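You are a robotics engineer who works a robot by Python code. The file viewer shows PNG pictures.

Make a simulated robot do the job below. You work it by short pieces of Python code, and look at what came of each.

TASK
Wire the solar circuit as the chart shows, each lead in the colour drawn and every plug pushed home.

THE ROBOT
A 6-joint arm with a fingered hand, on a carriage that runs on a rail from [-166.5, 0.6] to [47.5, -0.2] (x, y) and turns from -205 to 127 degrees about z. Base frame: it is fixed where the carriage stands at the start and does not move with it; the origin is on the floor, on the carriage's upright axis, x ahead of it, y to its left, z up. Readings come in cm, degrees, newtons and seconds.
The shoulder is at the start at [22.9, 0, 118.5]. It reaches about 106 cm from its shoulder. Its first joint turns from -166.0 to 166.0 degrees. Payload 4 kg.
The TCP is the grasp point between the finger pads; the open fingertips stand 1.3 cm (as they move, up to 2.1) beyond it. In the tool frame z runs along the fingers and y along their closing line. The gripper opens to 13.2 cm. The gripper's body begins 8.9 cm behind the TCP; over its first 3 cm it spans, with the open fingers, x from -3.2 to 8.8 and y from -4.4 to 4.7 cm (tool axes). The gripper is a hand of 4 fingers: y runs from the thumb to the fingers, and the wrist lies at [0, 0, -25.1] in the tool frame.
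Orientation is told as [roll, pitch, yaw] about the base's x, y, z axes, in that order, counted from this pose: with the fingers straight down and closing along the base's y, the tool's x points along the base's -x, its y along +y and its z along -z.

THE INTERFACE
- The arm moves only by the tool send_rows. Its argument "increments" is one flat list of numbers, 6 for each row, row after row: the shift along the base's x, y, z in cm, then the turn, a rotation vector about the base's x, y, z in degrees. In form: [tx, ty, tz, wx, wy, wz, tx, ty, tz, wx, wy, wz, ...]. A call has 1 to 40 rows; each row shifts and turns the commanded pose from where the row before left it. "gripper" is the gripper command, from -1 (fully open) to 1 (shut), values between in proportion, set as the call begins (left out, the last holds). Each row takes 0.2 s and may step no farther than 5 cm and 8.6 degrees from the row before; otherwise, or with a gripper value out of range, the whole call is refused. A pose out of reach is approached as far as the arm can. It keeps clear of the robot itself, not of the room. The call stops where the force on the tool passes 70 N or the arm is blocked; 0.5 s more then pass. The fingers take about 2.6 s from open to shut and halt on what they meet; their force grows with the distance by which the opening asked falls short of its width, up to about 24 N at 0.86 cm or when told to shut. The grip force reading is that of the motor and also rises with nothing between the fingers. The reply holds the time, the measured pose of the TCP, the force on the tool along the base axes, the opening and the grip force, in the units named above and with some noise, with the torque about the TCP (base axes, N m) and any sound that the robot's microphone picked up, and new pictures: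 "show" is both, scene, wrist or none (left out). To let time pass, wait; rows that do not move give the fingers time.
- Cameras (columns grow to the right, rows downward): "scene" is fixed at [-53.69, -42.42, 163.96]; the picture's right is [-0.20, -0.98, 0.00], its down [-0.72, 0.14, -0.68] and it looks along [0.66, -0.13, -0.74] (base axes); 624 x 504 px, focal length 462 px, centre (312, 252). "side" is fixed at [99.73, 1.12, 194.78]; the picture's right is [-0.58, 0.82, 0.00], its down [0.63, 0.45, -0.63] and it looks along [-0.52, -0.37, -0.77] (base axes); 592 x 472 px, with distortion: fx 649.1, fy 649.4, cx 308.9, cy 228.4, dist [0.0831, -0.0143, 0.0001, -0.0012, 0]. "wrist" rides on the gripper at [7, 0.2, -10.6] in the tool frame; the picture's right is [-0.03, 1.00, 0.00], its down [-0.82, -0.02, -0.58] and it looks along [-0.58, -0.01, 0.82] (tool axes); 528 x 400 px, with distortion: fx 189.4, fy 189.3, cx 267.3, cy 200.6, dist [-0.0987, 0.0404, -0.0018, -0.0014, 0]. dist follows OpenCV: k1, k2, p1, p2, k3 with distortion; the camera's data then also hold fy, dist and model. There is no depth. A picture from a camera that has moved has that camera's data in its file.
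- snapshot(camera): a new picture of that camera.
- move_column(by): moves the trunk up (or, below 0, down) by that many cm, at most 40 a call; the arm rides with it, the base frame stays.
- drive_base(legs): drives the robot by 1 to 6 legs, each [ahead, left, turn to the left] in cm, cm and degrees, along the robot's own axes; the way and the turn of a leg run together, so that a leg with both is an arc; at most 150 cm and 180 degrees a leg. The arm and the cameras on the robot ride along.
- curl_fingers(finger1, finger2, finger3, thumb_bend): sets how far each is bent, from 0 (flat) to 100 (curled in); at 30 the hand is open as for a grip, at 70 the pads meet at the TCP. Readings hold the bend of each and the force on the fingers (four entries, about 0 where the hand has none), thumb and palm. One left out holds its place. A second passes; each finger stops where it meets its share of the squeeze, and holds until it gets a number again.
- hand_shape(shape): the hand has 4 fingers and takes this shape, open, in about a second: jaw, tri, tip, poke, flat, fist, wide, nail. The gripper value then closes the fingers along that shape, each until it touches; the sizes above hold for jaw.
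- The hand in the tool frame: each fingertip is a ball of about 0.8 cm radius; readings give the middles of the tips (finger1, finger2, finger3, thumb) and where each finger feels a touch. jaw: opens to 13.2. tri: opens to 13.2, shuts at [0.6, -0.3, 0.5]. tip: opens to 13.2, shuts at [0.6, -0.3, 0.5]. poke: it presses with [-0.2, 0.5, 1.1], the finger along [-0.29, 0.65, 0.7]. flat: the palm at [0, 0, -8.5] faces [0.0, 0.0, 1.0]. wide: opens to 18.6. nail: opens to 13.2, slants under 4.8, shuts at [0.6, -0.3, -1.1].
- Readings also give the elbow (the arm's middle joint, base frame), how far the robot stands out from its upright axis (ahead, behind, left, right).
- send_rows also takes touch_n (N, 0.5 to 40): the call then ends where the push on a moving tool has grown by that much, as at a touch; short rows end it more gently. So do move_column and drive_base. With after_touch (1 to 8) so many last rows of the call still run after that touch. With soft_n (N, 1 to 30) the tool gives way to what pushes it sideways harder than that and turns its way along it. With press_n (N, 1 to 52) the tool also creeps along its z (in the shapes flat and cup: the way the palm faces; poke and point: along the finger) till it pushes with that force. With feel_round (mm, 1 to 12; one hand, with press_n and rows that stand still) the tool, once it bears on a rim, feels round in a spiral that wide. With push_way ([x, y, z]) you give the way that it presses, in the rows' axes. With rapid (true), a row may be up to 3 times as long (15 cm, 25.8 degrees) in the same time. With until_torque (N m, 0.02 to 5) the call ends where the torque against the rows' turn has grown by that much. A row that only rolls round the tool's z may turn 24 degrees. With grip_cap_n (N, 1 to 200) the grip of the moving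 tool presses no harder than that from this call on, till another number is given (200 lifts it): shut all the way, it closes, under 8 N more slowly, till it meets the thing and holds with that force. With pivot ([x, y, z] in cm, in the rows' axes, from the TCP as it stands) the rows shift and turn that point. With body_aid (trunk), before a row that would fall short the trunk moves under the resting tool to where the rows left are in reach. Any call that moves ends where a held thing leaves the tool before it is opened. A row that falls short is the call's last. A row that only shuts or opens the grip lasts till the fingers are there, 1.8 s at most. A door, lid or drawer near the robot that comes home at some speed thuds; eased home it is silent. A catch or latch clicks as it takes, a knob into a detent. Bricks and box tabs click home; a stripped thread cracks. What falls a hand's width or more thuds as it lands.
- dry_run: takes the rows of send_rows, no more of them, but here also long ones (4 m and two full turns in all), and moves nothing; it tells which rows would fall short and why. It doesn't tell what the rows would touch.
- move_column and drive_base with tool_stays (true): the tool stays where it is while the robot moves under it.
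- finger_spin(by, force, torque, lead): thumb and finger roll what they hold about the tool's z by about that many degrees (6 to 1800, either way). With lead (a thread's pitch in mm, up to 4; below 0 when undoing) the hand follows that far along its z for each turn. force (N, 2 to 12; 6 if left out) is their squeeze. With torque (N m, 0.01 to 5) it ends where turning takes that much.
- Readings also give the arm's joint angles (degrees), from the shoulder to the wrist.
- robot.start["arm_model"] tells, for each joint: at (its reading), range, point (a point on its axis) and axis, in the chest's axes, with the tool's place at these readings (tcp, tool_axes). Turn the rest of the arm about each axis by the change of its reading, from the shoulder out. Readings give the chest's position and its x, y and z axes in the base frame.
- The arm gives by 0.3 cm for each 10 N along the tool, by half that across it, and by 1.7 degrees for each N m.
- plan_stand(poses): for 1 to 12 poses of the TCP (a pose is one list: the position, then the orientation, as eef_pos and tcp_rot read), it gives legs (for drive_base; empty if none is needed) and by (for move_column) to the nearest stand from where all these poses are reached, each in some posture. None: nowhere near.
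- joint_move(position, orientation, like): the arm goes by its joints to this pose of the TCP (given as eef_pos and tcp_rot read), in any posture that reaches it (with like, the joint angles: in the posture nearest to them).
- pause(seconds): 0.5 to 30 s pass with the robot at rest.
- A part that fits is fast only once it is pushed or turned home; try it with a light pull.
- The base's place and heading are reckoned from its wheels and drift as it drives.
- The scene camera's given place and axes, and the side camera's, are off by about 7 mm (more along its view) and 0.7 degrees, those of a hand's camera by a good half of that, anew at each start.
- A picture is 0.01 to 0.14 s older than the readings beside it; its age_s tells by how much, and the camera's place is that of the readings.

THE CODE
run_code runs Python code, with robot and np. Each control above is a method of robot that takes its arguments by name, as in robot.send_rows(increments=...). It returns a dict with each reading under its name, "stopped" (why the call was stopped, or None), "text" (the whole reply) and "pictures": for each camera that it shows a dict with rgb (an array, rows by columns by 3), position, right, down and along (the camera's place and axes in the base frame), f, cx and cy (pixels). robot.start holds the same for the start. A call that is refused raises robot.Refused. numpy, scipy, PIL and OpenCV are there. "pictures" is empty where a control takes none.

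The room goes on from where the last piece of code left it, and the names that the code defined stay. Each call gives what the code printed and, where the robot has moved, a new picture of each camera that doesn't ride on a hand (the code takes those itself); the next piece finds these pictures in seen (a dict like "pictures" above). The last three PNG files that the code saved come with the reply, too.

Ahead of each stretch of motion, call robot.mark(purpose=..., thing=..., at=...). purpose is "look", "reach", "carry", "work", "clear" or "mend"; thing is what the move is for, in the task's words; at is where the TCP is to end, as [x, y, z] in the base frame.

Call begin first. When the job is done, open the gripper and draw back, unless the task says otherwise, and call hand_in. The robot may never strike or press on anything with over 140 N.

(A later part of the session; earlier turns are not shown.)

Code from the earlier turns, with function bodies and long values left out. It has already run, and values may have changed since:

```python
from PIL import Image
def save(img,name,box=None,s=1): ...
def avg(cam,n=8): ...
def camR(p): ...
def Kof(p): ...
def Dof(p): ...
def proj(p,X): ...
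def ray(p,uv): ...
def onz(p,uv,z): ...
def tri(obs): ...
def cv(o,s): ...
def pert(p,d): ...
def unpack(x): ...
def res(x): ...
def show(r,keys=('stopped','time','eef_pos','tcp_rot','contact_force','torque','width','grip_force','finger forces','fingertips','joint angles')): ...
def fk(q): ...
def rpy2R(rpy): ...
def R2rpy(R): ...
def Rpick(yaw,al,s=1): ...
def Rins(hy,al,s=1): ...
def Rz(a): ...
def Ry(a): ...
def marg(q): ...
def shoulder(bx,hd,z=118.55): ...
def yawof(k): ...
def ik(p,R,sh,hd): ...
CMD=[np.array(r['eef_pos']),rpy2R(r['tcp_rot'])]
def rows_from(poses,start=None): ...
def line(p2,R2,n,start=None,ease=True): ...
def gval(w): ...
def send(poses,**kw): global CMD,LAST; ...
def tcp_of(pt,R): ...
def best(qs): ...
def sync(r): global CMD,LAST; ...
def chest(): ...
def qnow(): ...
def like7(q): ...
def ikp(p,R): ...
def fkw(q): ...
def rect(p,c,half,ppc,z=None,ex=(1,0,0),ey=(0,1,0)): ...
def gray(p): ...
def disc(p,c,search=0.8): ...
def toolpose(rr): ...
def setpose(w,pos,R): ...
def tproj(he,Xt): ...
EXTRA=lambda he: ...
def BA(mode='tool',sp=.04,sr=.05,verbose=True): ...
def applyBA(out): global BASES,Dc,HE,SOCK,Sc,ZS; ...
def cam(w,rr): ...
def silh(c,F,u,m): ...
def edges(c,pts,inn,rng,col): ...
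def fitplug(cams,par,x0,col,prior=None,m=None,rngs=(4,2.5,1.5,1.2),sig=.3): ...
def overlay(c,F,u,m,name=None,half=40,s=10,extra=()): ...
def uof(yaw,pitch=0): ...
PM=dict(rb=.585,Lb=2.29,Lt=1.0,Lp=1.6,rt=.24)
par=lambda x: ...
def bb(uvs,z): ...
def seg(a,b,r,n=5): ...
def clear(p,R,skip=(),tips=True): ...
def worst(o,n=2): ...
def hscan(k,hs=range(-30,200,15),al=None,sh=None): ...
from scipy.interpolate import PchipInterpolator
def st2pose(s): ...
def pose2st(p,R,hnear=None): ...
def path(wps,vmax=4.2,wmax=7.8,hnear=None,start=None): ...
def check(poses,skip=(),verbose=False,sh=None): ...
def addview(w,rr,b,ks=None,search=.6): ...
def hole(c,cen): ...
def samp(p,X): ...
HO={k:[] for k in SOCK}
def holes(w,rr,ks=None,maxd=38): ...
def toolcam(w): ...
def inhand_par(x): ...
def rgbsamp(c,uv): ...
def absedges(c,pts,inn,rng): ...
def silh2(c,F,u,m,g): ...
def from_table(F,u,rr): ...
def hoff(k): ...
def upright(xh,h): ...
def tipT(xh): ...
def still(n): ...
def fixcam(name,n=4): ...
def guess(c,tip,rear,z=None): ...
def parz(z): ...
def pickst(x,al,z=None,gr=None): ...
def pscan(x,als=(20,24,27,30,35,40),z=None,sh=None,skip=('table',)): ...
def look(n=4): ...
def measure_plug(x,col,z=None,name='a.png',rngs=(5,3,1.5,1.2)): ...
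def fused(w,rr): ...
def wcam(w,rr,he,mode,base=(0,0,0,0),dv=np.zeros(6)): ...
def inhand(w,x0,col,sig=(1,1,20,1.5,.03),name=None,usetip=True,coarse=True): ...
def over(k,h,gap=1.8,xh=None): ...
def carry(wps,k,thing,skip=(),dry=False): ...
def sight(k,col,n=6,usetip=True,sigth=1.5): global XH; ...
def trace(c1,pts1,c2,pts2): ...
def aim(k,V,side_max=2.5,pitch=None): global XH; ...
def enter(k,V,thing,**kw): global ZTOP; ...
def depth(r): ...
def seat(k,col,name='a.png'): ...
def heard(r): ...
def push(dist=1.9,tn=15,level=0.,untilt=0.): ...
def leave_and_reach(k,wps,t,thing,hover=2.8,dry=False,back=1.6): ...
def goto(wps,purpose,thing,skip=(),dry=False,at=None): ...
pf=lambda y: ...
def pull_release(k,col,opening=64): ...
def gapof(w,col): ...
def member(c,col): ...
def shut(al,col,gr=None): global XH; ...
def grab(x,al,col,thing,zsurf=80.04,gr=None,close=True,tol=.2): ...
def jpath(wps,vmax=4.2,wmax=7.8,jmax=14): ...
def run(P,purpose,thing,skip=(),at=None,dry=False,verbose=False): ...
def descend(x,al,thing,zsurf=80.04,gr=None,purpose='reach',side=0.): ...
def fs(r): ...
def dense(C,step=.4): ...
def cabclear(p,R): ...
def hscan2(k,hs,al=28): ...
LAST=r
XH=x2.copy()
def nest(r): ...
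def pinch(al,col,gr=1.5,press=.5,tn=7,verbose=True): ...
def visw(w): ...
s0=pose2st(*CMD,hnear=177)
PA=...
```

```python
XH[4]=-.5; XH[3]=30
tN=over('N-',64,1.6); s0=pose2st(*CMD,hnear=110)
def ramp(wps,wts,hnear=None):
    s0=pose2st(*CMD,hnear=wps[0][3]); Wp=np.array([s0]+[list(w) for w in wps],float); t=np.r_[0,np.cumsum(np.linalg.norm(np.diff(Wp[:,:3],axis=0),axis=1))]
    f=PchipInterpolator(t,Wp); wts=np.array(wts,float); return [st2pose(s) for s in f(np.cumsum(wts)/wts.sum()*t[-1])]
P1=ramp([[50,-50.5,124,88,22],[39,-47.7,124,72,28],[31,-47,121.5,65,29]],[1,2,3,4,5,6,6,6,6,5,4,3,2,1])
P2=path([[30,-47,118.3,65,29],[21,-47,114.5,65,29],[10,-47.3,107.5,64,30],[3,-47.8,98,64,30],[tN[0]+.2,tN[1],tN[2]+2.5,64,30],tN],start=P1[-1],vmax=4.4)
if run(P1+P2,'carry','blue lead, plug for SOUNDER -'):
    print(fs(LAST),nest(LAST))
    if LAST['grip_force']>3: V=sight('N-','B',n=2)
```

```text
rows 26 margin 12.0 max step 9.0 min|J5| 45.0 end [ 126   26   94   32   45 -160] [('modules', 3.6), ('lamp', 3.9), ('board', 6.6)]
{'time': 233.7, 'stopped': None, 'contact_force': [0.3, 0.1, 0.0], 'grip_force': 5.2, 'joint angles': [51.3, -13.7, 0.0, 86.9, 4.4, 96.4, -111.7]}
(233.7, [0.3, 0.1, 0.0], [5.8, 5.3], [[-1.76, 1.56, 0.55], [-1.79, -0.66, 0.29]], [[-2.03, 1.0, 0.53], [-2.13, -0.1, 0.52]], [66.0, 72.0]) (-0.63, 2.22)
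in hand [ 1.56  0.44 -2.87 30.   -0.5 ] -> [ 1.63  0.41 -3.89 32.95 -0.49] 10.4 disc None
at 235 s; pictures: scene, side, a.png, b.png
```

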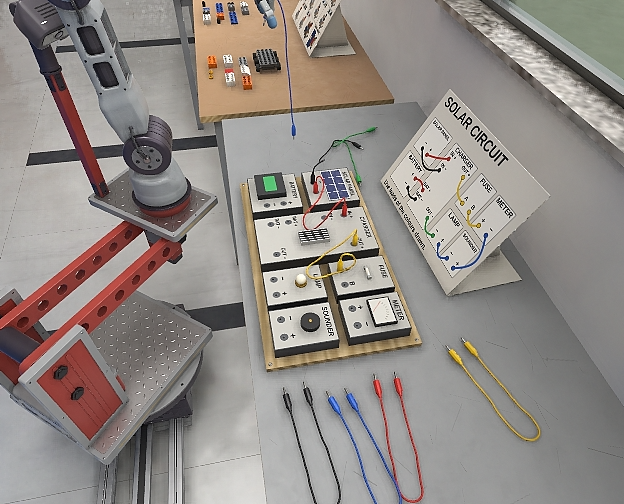

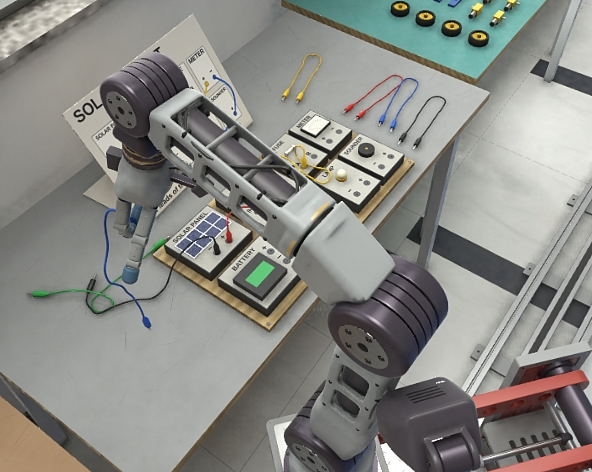

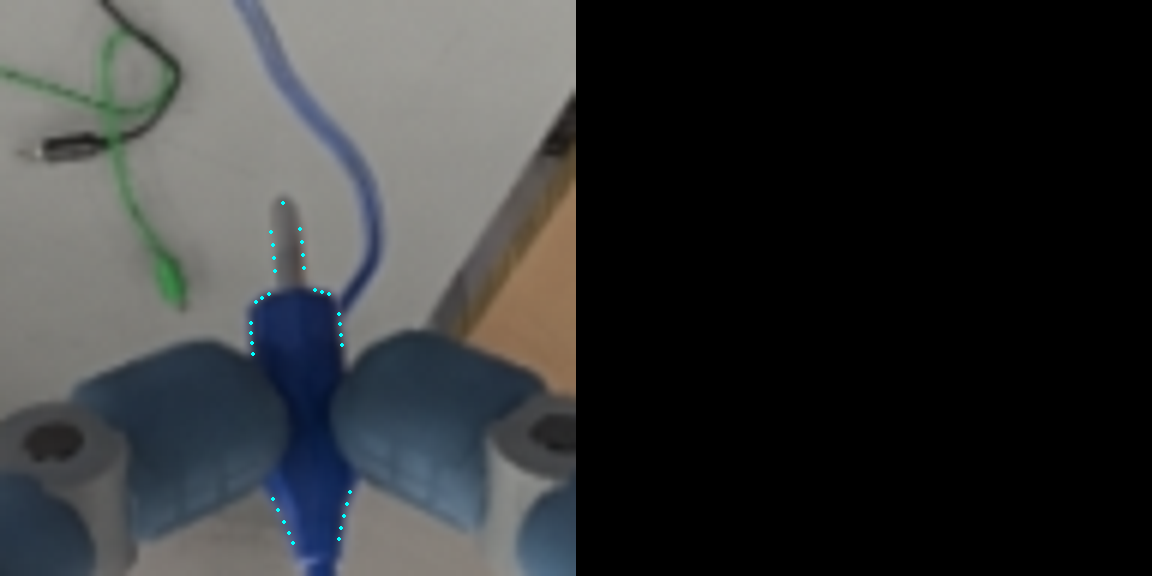

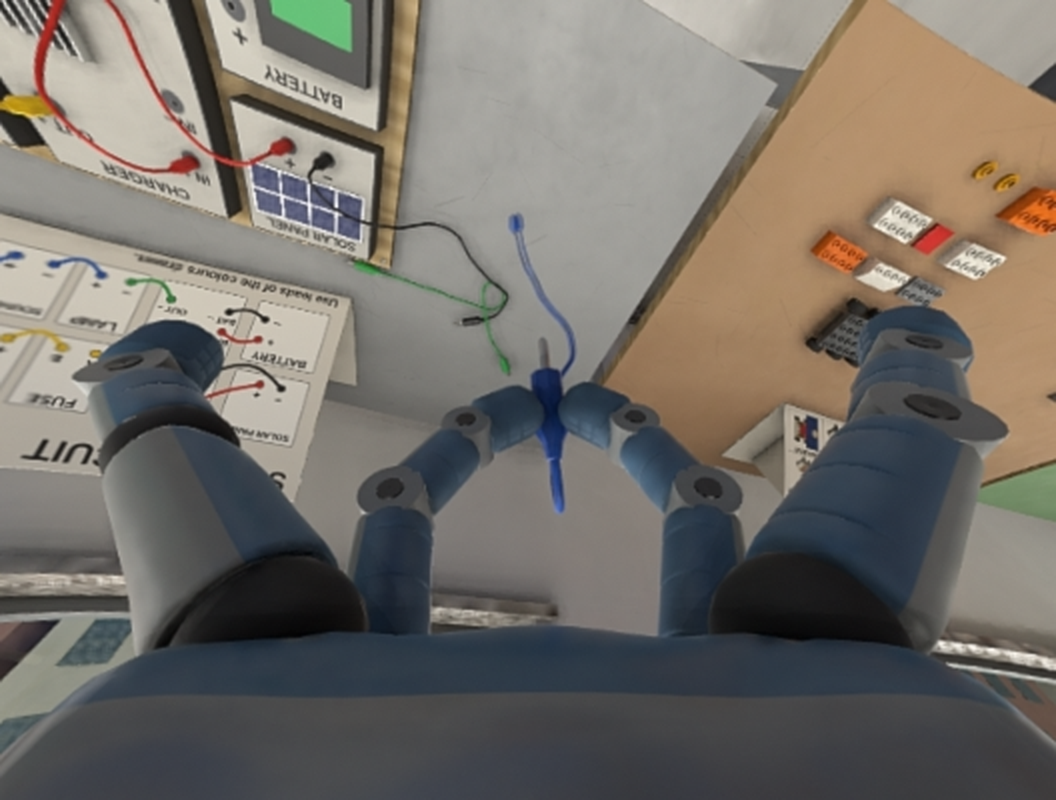

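```python
print(LAST['text'][:600]); print({k:v for k,v in LAST.items() if k not in('text','pictures')}.keys()); sync(LAST)
P=jpath([[68,-57,110,140,-10],[64,-56,96,166,-42],[58.6,-55,84,177,-57],[58.3,-55,81.9,177,-58]],vmax=4.4)
run(P,'mend','blue lead, plug creeping in the pinch: set it down'); print(LAST['text'][:300]); print(fs(LAST),nest(LAST))
```

```text
time: 233.7
eef_pos: [63.62, -54.09, 120.76]
tcp_rot: [0.1, -11.3, -68.7]
contact_force: [0.3, 0.1, 0.0]
torque: [0.02, 0.02, 0.01]
width: 18.79
grip_force: 5.2
shape: fingers
bend: [2.0, 66.0, 72.0, 0.0]
finger forces: [0.1, 5.8, 5.3, 0.0, 0.0, 0.0]
fingertips: [[1.84, 10.15, -1.28], [-1.76, 1.56, 0.55], [-1.79, -0.66, 0.29], [1.82, -10.0, -1.4]]
touch: [-, [-2.03, 1.0, 0.53], [-2.13, -0.1, 0.52], -]
joint angles: [51.3, -13.7, 0.0, 86.9, 4.4, 96.4, -111.7]
elbow: [62.43, -14.45, 130.61]
out of reach, approached as far as the arm can: row 1 (row 1: the arm would meet the robot's body; short b
dict_keys(['stopped', 'time', 'eef_pos', 'tcp_rot', 'contact_force', 'torque', 'width', 'grip_force', 'shape', 'bend', 'finger forces', 'fingertips', 'touch', 'joint angles', 'elbow', 'out of reach, approached as far as the arm can', "joints allow a turn about the tool's z of", 'trunk travel left (down, up)', 'robot x, y, heading', 'stands out', 'chest position', 'chest axes'])
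rows 15 margin 15.0 max step 6.0 min|J5| 75.0 end [  25   18  132  -51   75 -117] [('table', 2.3), ('board', 7.5), ('modules', 8.1)]
{'time': 239.1, 'stopped': None, 'contact_force': [0.2, -0.7, -0.1], 'grip_force': 5.4, 'joint angles': [25.0, 17.8, 0.0, 132.6, -50.7, 74.5, -116.9]}
time: 239.1
eef_pos: [57.65, -54.7, 83.58]
tcp_rot: [0.0, 57.8, -2.9]
contact_force: [0.2, -0.7, -0.1]
torque: [-0.01, -0.02, 0.01]
width: 18.79
grip_force: 5.4
shape: fingers
bend: [2.0, 66.0, 72.0, 0.0]
finger forces: [0.0, 5.6, 5.3, 0.1, 0.1, 0.0]
fingertips: [[1.84, 10.15, -1.28], [-1.76, 1.56, 
(239.1, [0.2, -0.7, -0.1], [5.6, 5.3], [[-1.76, 1.56, 0.55], [-1.85, -0.55, 0.26]], [[-2.01, 0.93, 0.5], [-2.01, 0.02, 0.46]], [66.0, 72.0]) (-0.38, 2.11)
at 239 s; pictures: scene, side
```

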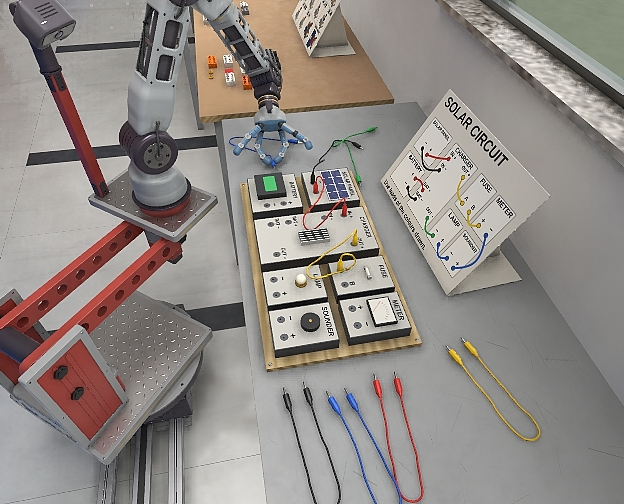

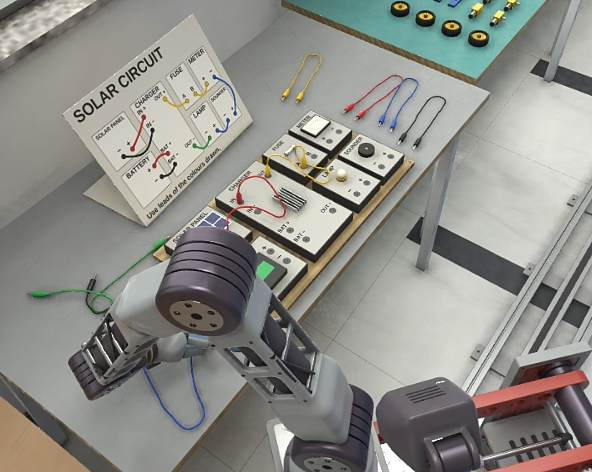

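```python
def send(poses,**kw):
    global LAST,CMD
    r=robot.send_rows(increments=rows_from(poses),**kw); LAST=r
    short=[l for l in r['text'].split('\n') if 'out of reach' in l]
    if short: print('SHORT:',short); r['stopped']=r['stopped'] or short[0]
    if r['stopped'] or any(k in kw for k in('press_n','soft_n','feel_round')): CMD=[np.array(r['eef_pos']),rpy2R(r['tcp_rot'])]
    else: CMD=[np.array(poses[-1][0]),poses[-1][1]]
    return r
def dry(P):
    r=robot.dry_run(increments=rows_from(P[:40])); t=r['text'] if isinstance(r,dict) else str(r)
    return [l for l in t.split('\n') if not any(l.startswith(k) for k in('time','eef','tcp','contact','torque','width','grip','shape','bend','finger','touch','joint','elbow','trunk','robot x','stands','chest'))]
r=send([(CMD[0]-[0,0,z],CMD[1]) for z in (.35,.6,.75,.75)],touch_n=2.5); print(fs(r))
c0=[CMD[0].copy(),CMD[1].copy()]; r=robot.curl_fingers(finger2=64.5,finger3=65); LAST=r; print(fs(r))
s0=pose2st(*CMD,hnear=177); print(s0)
xB1=measure_plug(np.array([s0[0]-1.6,s0[1]+.4,180.]),'B'); w,c=look(2); save(w['rgb'],'b.png',None,2)
```

```text
(240.0, [-0.4, 1.0, 0.8], [6.1, 5.6], [[-1.76, 1.56, 0.55], [-1.85, -0.55, 0.26]], [[-2.04, 1.1, 0.55], [-2.03, 0.1, 0.33]], [66.0, 72.0])
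(241.0, [-0.2, 0.2, -0.4], [0.1, 0.0], [[-1.76, 1.91, 0.46], [-1.79, -1.64, 0.52]], [None, None], [64.0, 65.0])
[ 58.3  -55.    81.15 177.   -58.  ]
plug [ 56.52 -54.62 184.19] cost 9.3
at 241 s; pictures: scene, side, a.png, b.png
```

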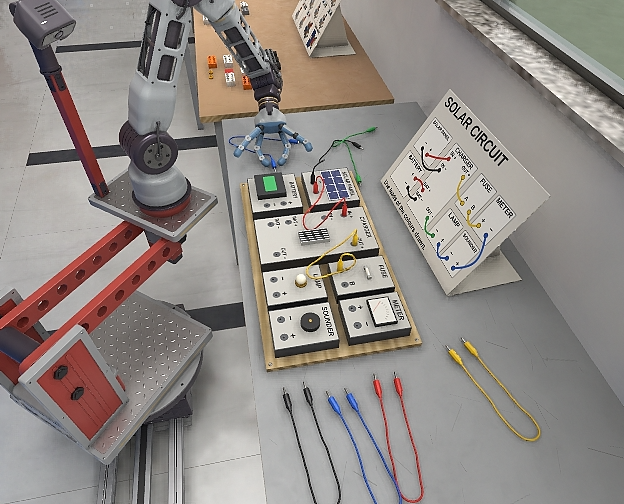

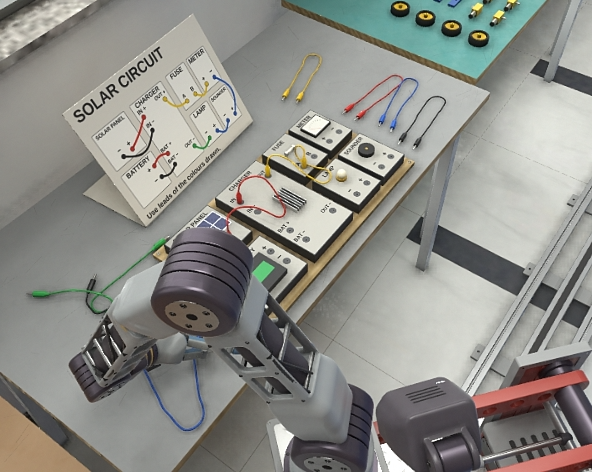

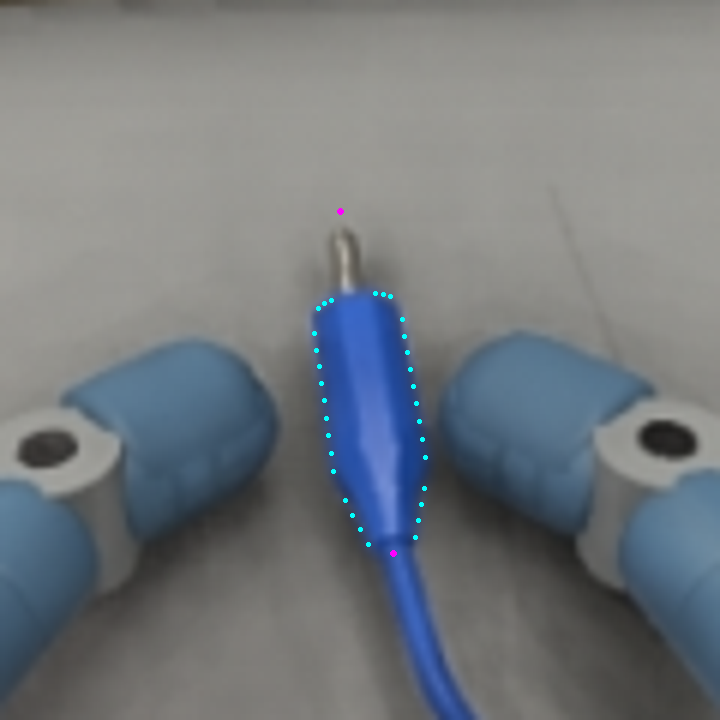

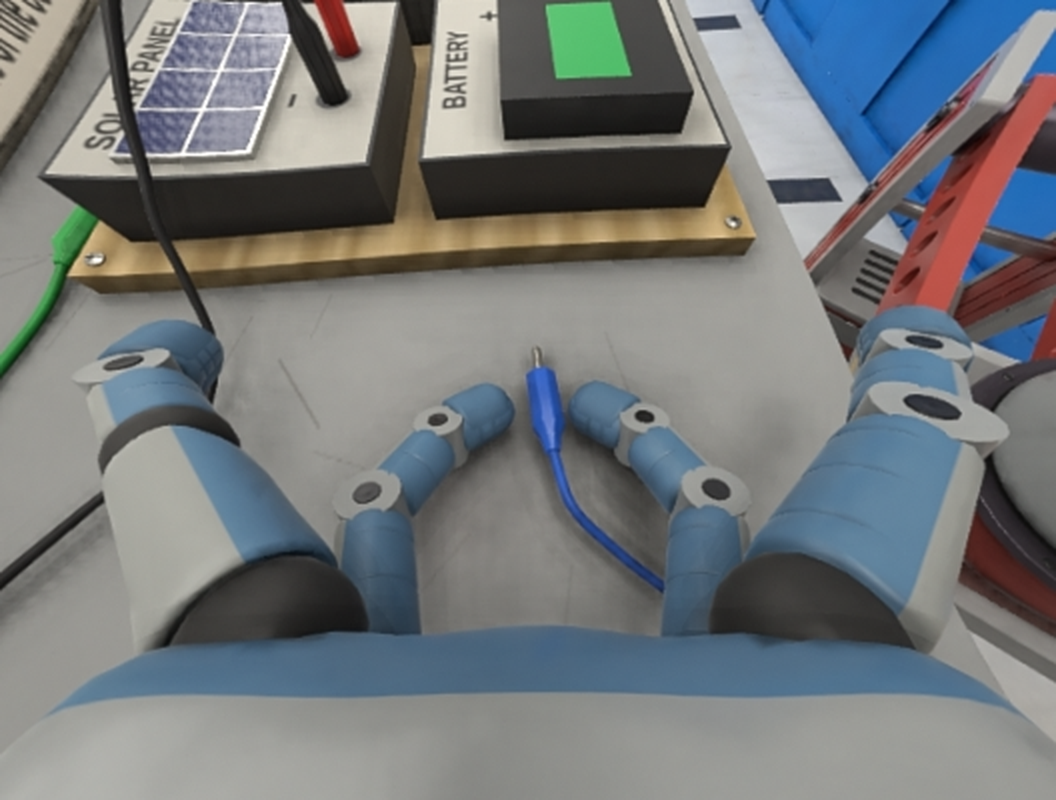

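```python
def restz(pit):
    a=np.radians(abs(pit)); return max(.56*np.cos(a),1.45*np.sin(a)+.18)
def fit_rest(c,x,col,zs=80.04,name='a.png'):
    pr=lambda y:(np.array([y[0],y[1],zs+restz(y[3])]),uof(y[2],y[3]),PM)
    out=[]
    for pit in (0,-4,-8,-12,-16):
        pp=lambda y:pr([*y,pit]); y,s=fitplug([c],pp,x,col,rngs=(2,1.5,1.2)); out.append((s.cost,pit,y)); 
    print([(round(a,1),b,np.round(y,2).tolist()) for a,b,y in out])
    ims=[np.array(overlay(c,*pr([*y,pit]),None,half=32,s=6)) for a,pit,y in out[::2]]; Image.fromarray(np.hstack(ims)).save(name); return out
o=fit_rest(c,xB1,'B')
def probe(wps,fn=jpath):
    P=fn(wps); check(P); print(dry(P)); return P
P=probe([[60,-55,84,180,-66],[65,-58,97,166,-45],[66,-61,111,140,-10],[60,-60,121,115,8],[50,-56,124,92,15],[39,-50,124,72,20],[31,-47,121.5,65,21]])
```

```text
[(np.float64(9.1), 0, [56.51, -54.62, 184.22]), (np.float64(7.9), -4, [56.54, -54.62, 183.96]), (np.float64(6.0), -8, [56.57, -54.61, 183.64]), (np.float64(4.4), -12, [56.6, -54.61, 183.39]), (np.float64(5.3), -16, [56.65, -54.61, 183.12])]
rows 24 margin 14.0 max step 8.0 min|J5| 77.0 end [ 109  -10   85   11   88 -122] [('table', 2.4), ('board', 8.7), ('modules', 9.3)]
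['every row is in reach']
at 241 s; pictures: scene, side, a.png
```

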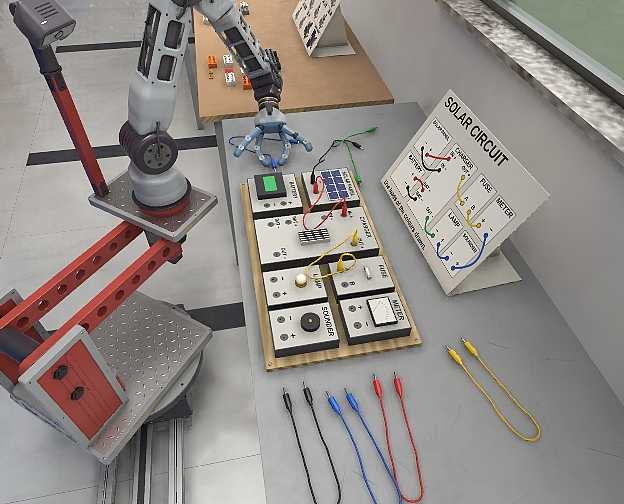

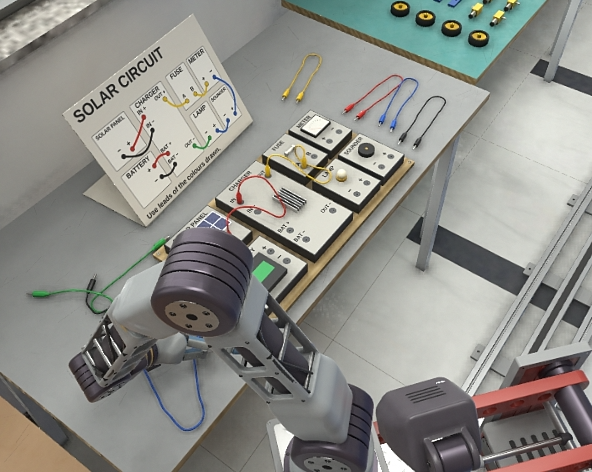

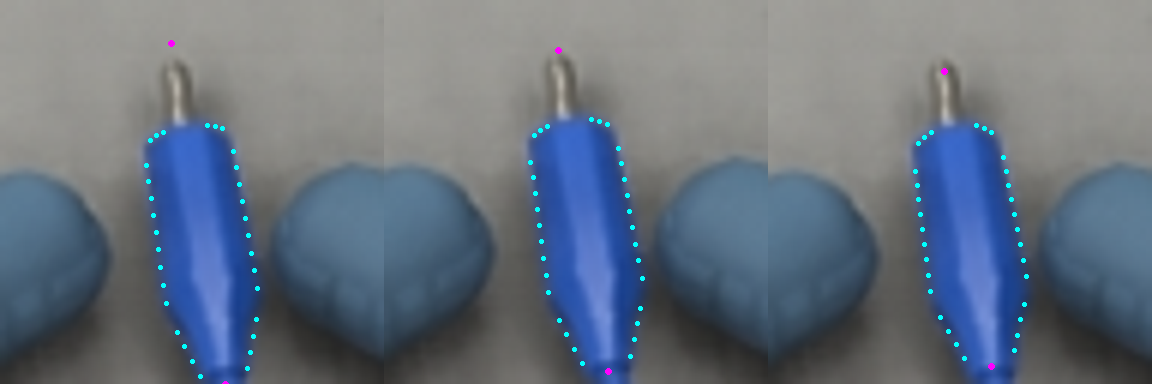

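```python
xB1=o[3][2]; t=pickst(xB1,33,gr=1.47); t[2]=80.04+.9; print(t)
w=robot.snapshot(camera='wrist')['pictures']['wrist']; pf_,Rf=fused(w,LAST); p,R=st2pose(t); p=CMD[0]+p-pf_; R=R@Rf.T@CMD[1]
robot.mark(purpose='mend',thing='blue lead, first plug: grip anew, lower on its body',at=list(map(float,p)))
r=send(line(p,R,2,ease=False)+[(p,R)]); print(fs(r))
XH[3]=21; shut(21,'B',1.5); print(fs(LAST),nest(LAST))
```

```text
[ 58.07 -54.52  80.94 183.39 -57.  ]
(241.9, [-1.0, 0.3, -0.4], [0.0, 0.0], [[-1.82, 1.84, 0.52], [-1.79, -1.64, 0.52]], [None, None], [64.0, 65.0])
[0.0, 7.7, 7.7, 0.0, 0.0, 0.1] [[-1.8, 1.24, 0.23], [-1.78, -0.97, 0.33]] [None, [-1.73, 0.62, 0.27], [-1.79, -0.49, 0.32], None]
in hand [ 1.57  0.07 -2.35 21.05 -0.25] 5.6
(242.8, [-1.1, -0.2, -0.5], [7.7, 7.7], [[-1.8, 1.24, 0.23], [-1.78, -0.97, 0.33]], [[-1.73, 0.62, 0.27], [-1.79, -0.49, 0.32]], [68.0, 70.0]) (0.05, 2.21)
at 243 s; pictures: scene, side, a.png
```

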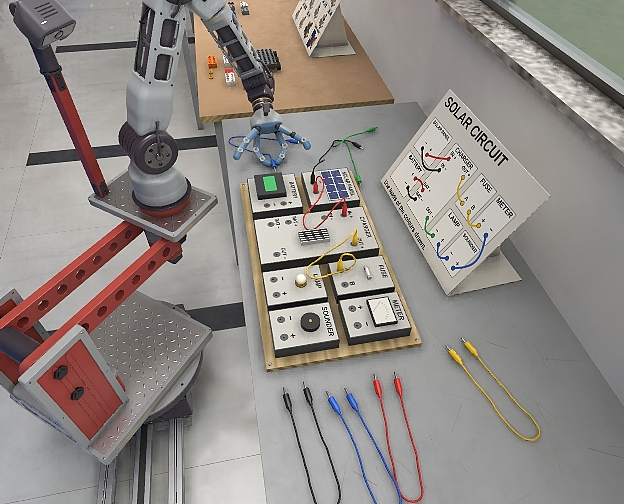

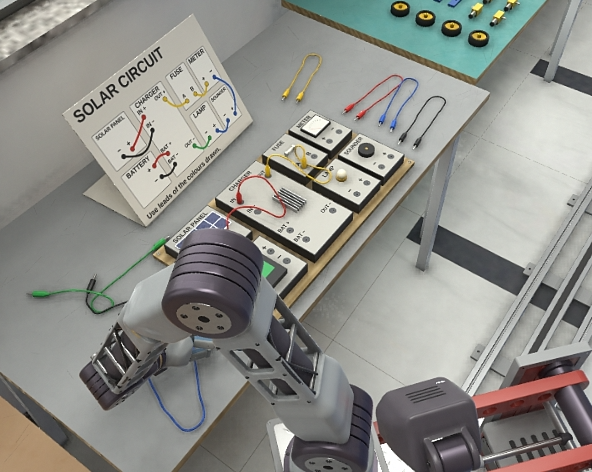

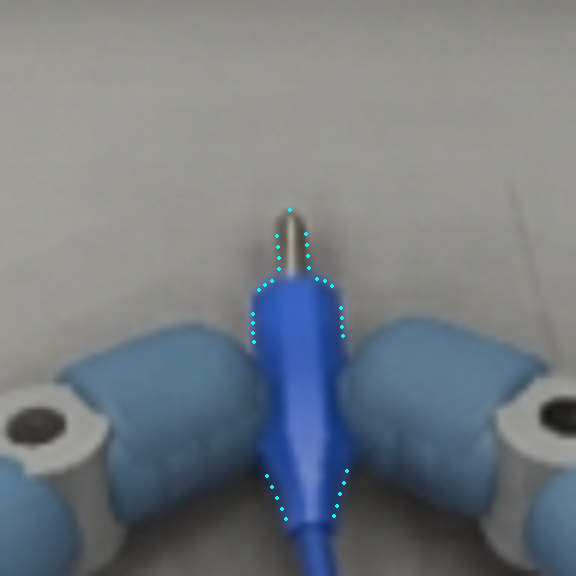

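```python
w,c=look(2); XH,cost,im=inhand(w,[1.5,.07,-2.3,22,.05],'B',sig=(1,1,20,2,.02)); print(XH,cost)
s0=pose2st(*CMD,hnear=180); tN=over('N-',64,1.6)
PA=jpath([[s0[0]+.8,s0[1]-.3,s0[2]+3.5,s0[3]-2,s0[4]+1],[65,-58,97,166,-42],[66,-60.5,111,140,-10],[61,-59.5,121,116,8]],vmax=3.8)
def ramp(wps,wts,start=None):
    s0=pose2st(*(start or CMD),hnear=wps[0][3]); Wp=np.array([s0]+[list(w) for w in wps],float); t=np.r_[0,np.cumsum(np.linalg.norm(np.diff(Wp[:,:3],axis=0),axis=1))]
    f=PchipInterpolator(t,Wp); wts=np.array(wts,float); return [st2pose(s) for s in f(np.cumsum(wts)/wts.sum()*t[-1])]
PB=ramp([[50,-55.5,124,92,15],[39,-49.5,124,72,20],[31,-47,122,65,22]],[2,3,4,5,6,6,6,6,6,5,4,3,2,1],start=PA[-1])
P=PA+PB; d_=dry(P); print(d_)
if d_==['every row is in reach'] and run(P,'carry','blue lead, plug for SOUNDER -',at=st2pose(tN)[0]):
    print(fs(LAST),nest(LAST)); w,c=look(1); save(w['rgb'],'a.png',None,2)
```

```text
[ 1.36  0.07 -2.42 19.82  0.04] 9.23662961995497
["would fall short: row 22, 23 (row 22: the arm would meet the robot's body; short by 1.0 cm and 2.0 degrees; another posture of the arm reaches the last pose; with body_aid the robot looks for a place from which the rows are in reach)"]
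at 243 s; pictures: scene, side
```

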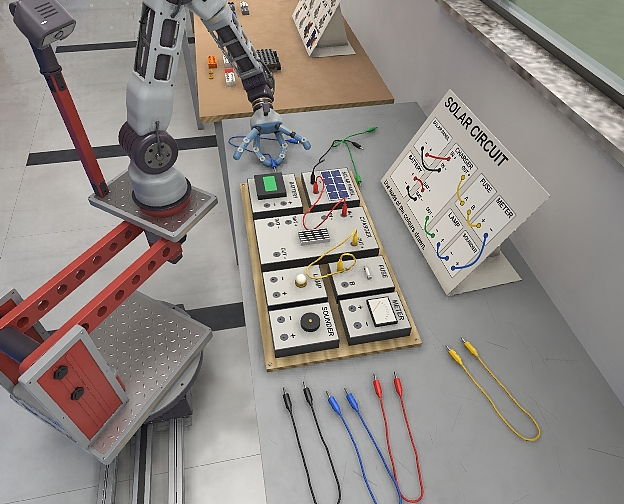

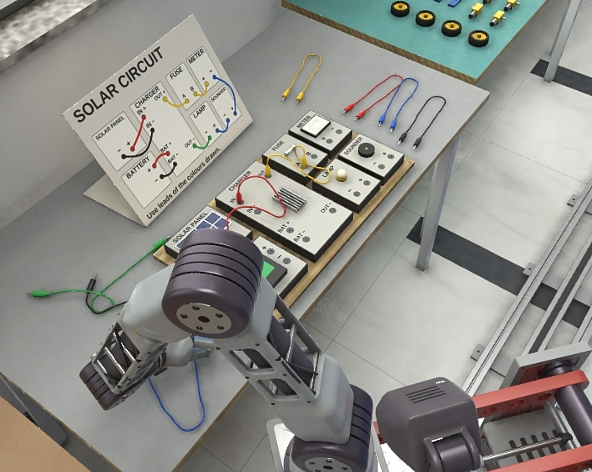

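```python
PA=jpath([[s0[0]+.8,s0[1]-.3,s0[2]+3.5,s0[3]-2,s0[4]+1],[65,-58,97,166,-42],[66,-60.5,111,140,-10],[61,-59.5,121,116,5]],vmax=3.8)
PB=ramp([[50,-56,124,92,9],[39,-50,124,72,14],[31,-47,122,65,20]],[2,3,4,5,6,6,6,6,6,5,4,3,2,1],start=PA[-1])
P=PA+PB; d_=dry(P); print(d_,[round(ikp(*p)[1]) for p in P])
if d_==['every row is in reach'] and run(P,'carry','blue lead, plug for SOUNDER -',at=st2pose(tN)[0]):
    print(fs(LAST),nest(LAST)); w,c=look(1); save(w['rgb'],'a.png',None,2)
```

```text
['every row is in reach'] [14, 11, 10, 9, 8, 6, 5, 4, 3, 2, 0, -1, -3, -4, -4, -5, -5, -5, -6, -7, -8, -9, -10, -10, -10, -10, -10, -10, -10]
rows 29 margin 10.0 max step 7.0 min|J5| 73.0 end [ 108  -10   83   11   89 -122] [('table', 3.4), ('board', 8.3), ('modules', 8.6)]
{'time': 249.2, 'stopped': None, 'contact_force': [1.0, -0.5, -0.3], 'grip_force': 7.5, 'joint angles': [107.5, -9.7, 0.0, 83.4, 10.3, 89.1, -121.2]}
(249.2, [1.0, -0.5, -0.3], [7.4, 7.3], [[-1.8, 1.24, 0.23], [-1.78, -0.97, 0.33]], [[-1.81, 0.74, 0.27], [-1.72, -0.56, 0.3]], [68.0, 70.0]) (0.05, 2.21)
at 250 s; pictures: scene, side, a.png
```

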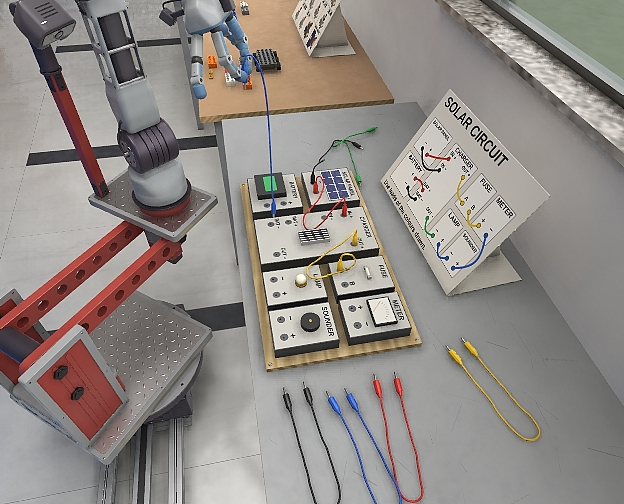

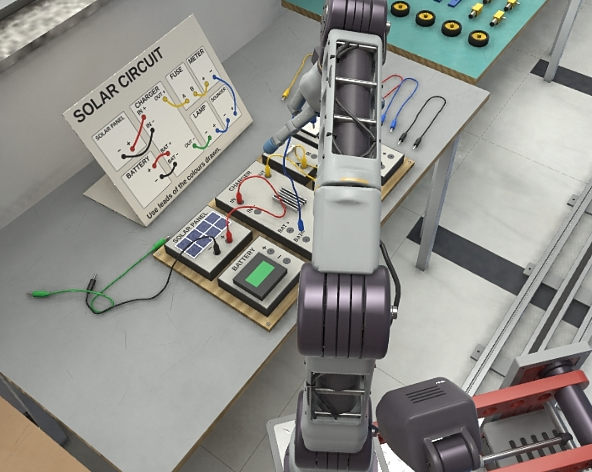

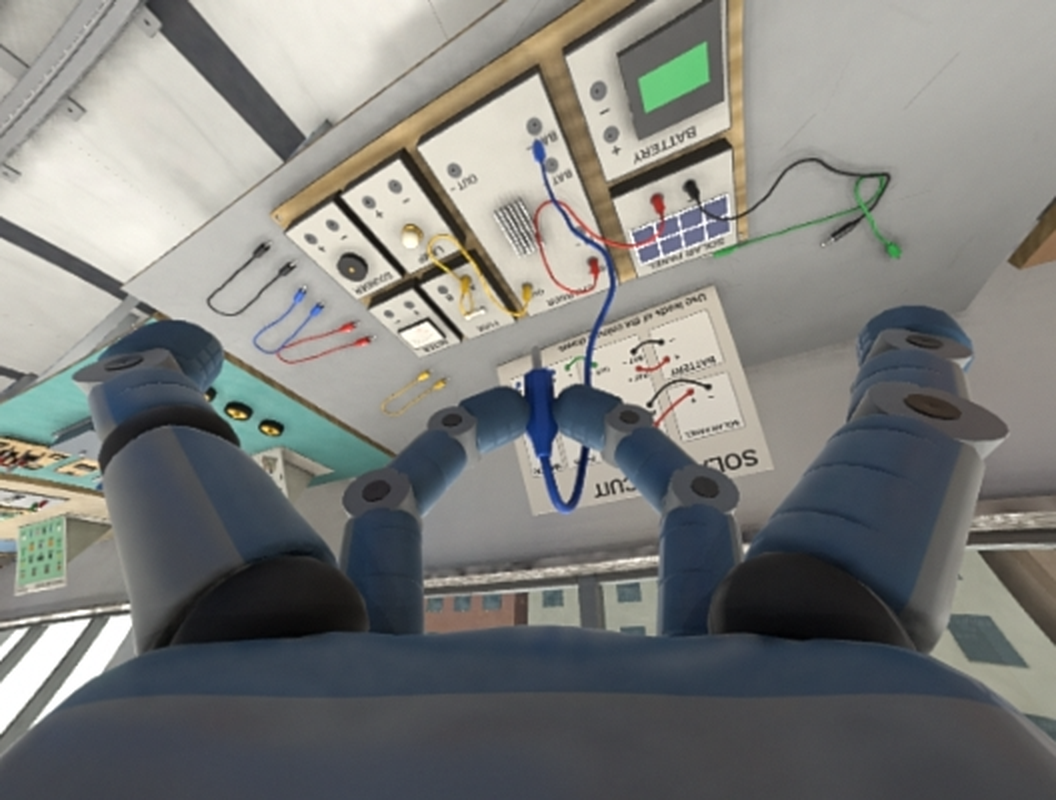

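```python
def bluemask(I): I=I.astype(int); return (I[...,2]-I[...,0]>55)&(I[...,2]-I[...,1]>30)
for i in range(4):
    a=fixcam('scene',1); b=fixcam('side',1)
    m=bluemask(a['rgb'])[195:235,255:295]; v,u=np.nonzero(m); k=v>=v.max()-7; pa=(u[k].mean()+255,v[k].mean()+195)
    m=bluemask(b['rgb'])[205:250,280:312]; v,u=np.nonzero(m); k=v>=v.max()-6; pb=(u[k].mean()+280,v[k].mean()+205)
    print(np.round(pa,1),np.round(pb,1),tri([(a,pa),(b,pb)]))
```

```text
[273.5 206.4] [296.3 228.7] (array([ 30.91, -51.23,  88.38]), [0.04302862988037161, 0.043028629880379386])
[273.5 206.4] [296.3 228.8] (array([ 30.93, -51.23,  88.36]), [0.041299361128972735, 0.04129936112900543])
[273.5 206.4] [296.3 228.8] (array([ 30.93, -51.23,  88.36]), [0.041299361128972735, 0.04129936112900543])
[273.5 206.4] [296.3 228.8] (array([ 30.93, -51.23,  88.36]), [0.041299361128972735, 0.04129936112900543])
at 252 s; pictures: none, as the robot has not moved
```

```python
tN=over('N-',62,1.6)
P=ramp([[25.8,-48,122,65,20]],[1,2,3,3,2,1]); 
P=P+path([[25.4,-47.6,119.8,65,20],[22,-42.5,114.5,65,20],[17,-38.5,107,64,20],[9,-40.5,100,63,20],[3,-45.8,94.5,62,20],[tN[0]+.1,tN[1]+.2,tN[2]+2,62,tN[4]],tN],start=P[-1],vmax=3.4)
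d_=dry(P); print(d_)
if d_==['every row is in reach'] and run(P,'carry','blue lead, plug for SOUNDER -'):
    print(fs(LAST),nest(LAST)); V=sight('N-','B',n=4)
    sc=fixcam('scene',3); save(sc['rgb'],'c.png',(240,190,400,350),6)
```

```text
['every row is in reach']
rows 22 margin 25.0 max step 5.0 min|J5| 52.0 end [ 122   28   87   17   52 -143] [('lamp', 3.3), ('modules', 4.1), ('sounder', 6.8)]
{'time': 256.8, 'stopped': None, 'contact_force': [0.0, 0.3, 0.7], 'grip_force': 8.3, 'joint angles': [121.8, 27.9, 0.0, 86.7, 17.2, 51.9, -142.9]}
(256.8, [0.0, 0.3, 0.7], [7.3, 7.4], [[-1.8, 1.24, 0.23], [-1.78, -0.97, 0.33]], [[-1.83, 0.7, 0.3], [-1.78, -0.48, 0.31]], [68.0, 70.0]) (-0.05, 2.21)
in hand [ 1.36  0.07 -2.42 19.82  0.04] -> [ 1.37  0.05 -2.29 21.25  0.03] 8.2 disc (array([0.1 , 0.07, 0.  ]), 0.006, 0.82)
hole [0.1  0.12 0.  ] 0.75 before []
at 258 s; pictures: scene, side, a.png, b.png, c.png
```

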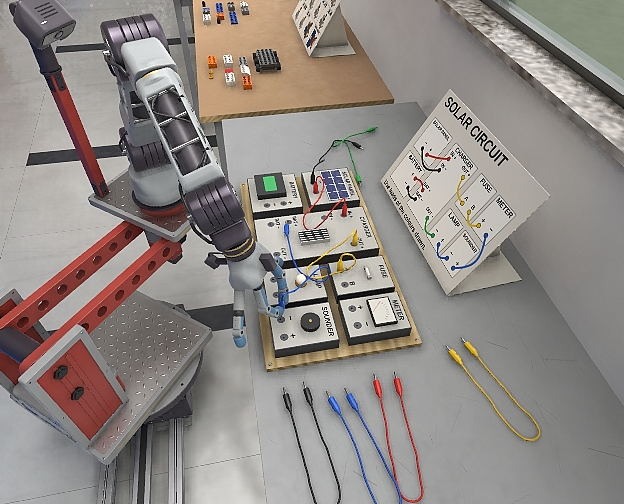

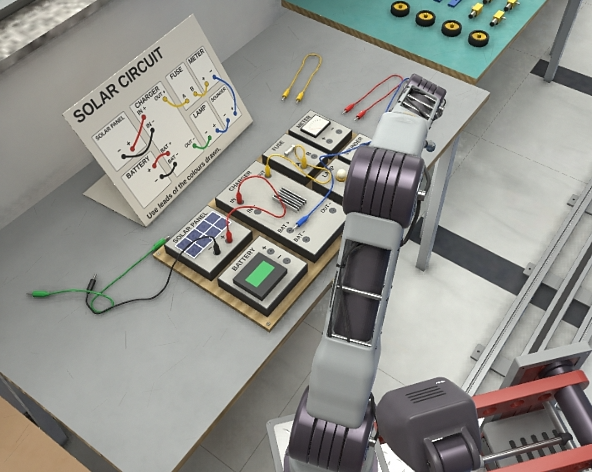

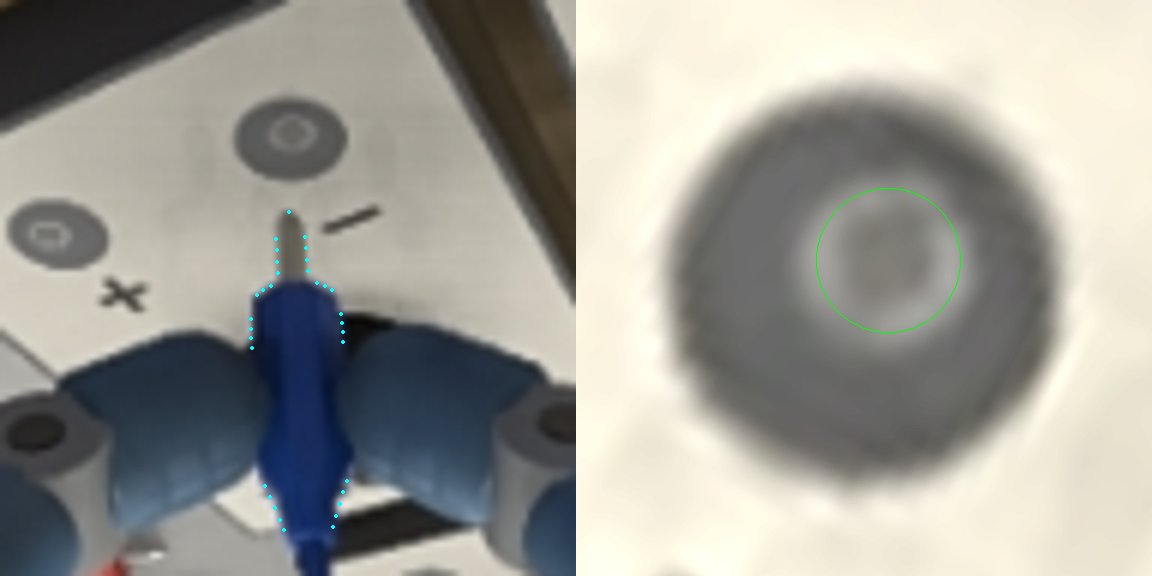

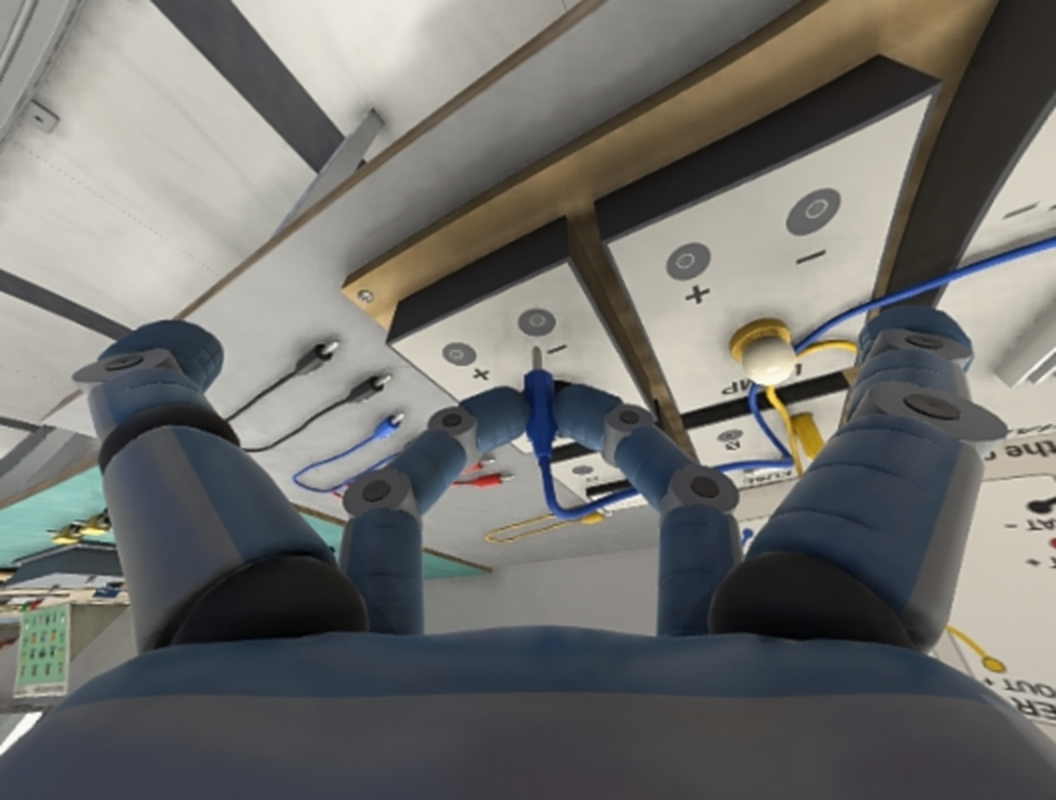

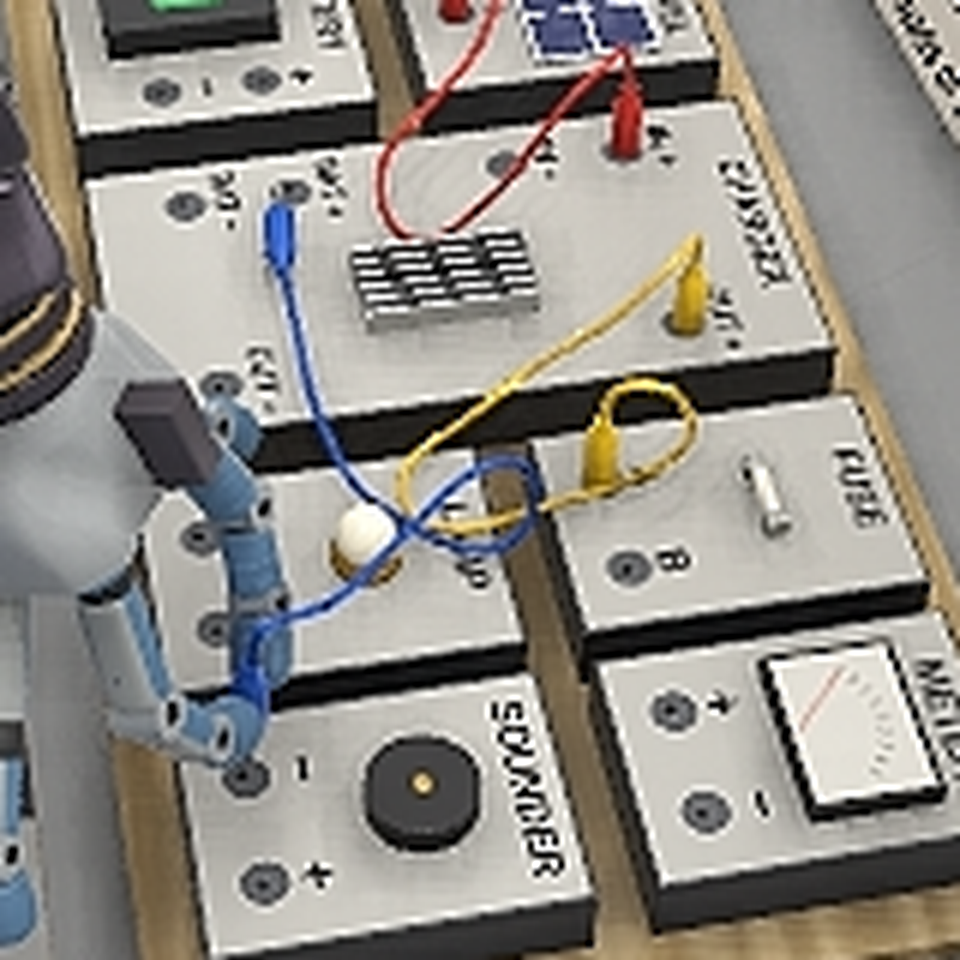

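```python
holes(V['w'],V['rr'],['N+','L+','L-']); print({k:np.round(HO[k],2).tolist() for k in ['N+','L+','L-']})
dep=enter('N-',V,'blue lead, plug into SOUNDER -',side_max=2.5); print(fs(LAST))
if dep>.3:
    r=push(2.55-dep,16,level=.7); print(fs(r)); x2,F=seat('N-','B')
    if heard(r) and F[2]<.2: ok=pull_release('N-','B')
```

```text
{'N+': [[-0.12, 0.08, 0.79, 18.69]], 'L+': [[-0.06, 0.13, 0.96, 33.24], [-0.08, 0.12, 0.96, 30.61], [-0.08, 0.1, 0.84, 15.94]], 'L-': [[0.08, 0.12, 0.94, 33.45], [0.1, 0.12, 0.93, 30.17], [0.1, 0.13, 0.96, 31.5], [0.12, 0.12, 0.83, 16.72]]}
shift [ 0.06  0.25 -1.5 ] turn [-2.48 -1.55 -0.03]
depth 0.55 stopped True F [0.7, -0.3, -2.2] fingers [0.1, 7.6, 7.5, 0.1, 0.1, 0.0] []
(260.3, [0.7, -0.3, -2.2], [7.6, 7.5], [[-1.77, 1.13, 0.4], [-1.78, -1.03, 0.24]], [[-1.84, 0.68, 0.31], [-1.76, -0.46, 0.34]], [68.0, 70.0])
depth 1.67 stopped False F [2.8, 3.2, 12.8] fingers [0.0, 12.0, 10.7, 0.0, 0.1, 0.1] ['heard: snap']
None
(262.2, [2.8, 3.2, 12.8], [12.0, 10.7], [[-1.74, 1.19, 0.28], [-1.85, -0.89, 0.1]], [[-1.78, 0.67, 0.27], [-1.8, -0.36, 0.15]], [68.0, 71.0])
in hand [ 1.26  0.14  0.03 21.33  0.03] body front [0.01 0.08 0.02]
pull [0.67, 0.51, -0.23] []
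pull [0.8, 0.94, -3.82] []
in hand [ 1.55  0.09  0.07 20.61  0.02] body front [ 0.11  0.11 -0.1 ]
released [0.1, 0.1, 0.0, 0.0, 0.1, 0.1]
at 265 s; pictures: scene, side, a.png
```

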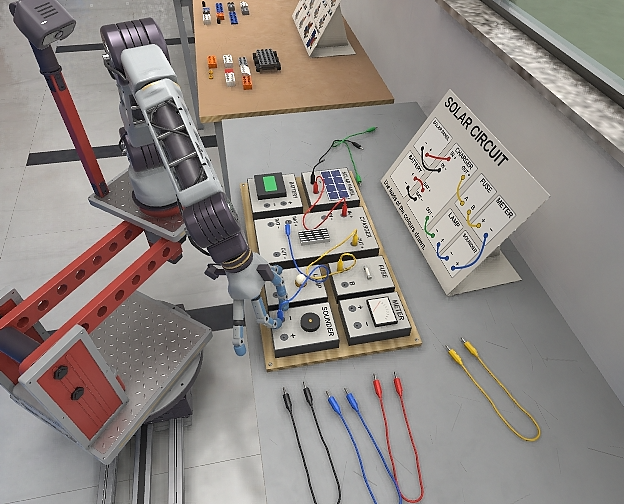

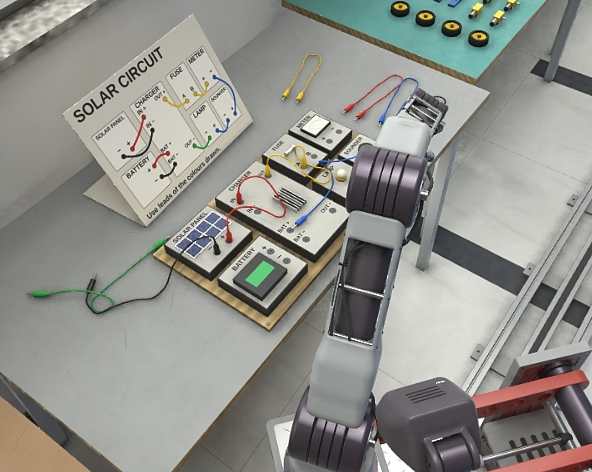

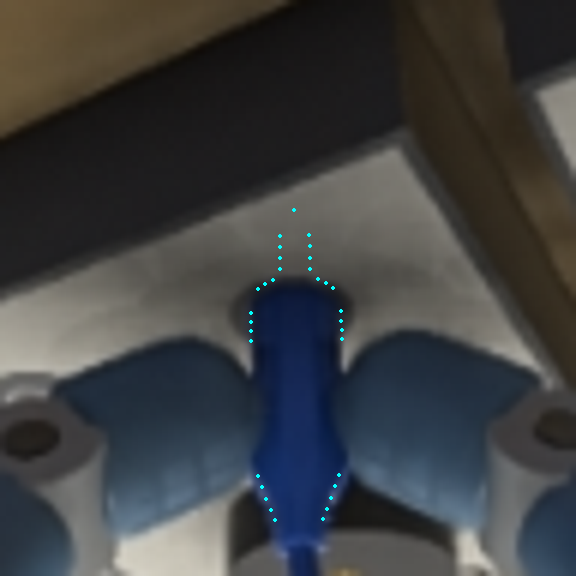

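```python
sc=fixcam('scene',8); sd=fixcam('side',8); save(sc['rgb'],'a.png',(265,205,345,265),12); save(sd['rgb'],'b.png',(265,175,345,245),12)
y0=np.array([27.6,-53.5,ZS+.6,-12,0.]); y,s=fitplug([sc,sd],pf,y0,'B',rngs=(3,2,1.5,1.2)); print(y,s.cost)
Image.fromarray(np.hstack([np.array(overlay(k,*pf(y),None,half=18,s=14)) for k in (sc,sd)])).save('c.png')
```

```text
[ 27.61 -53.92  84.48 -10.43 -10.4 ] 18.827811238792652
at 265 s; pictures: a.png, b.png, c.png
```

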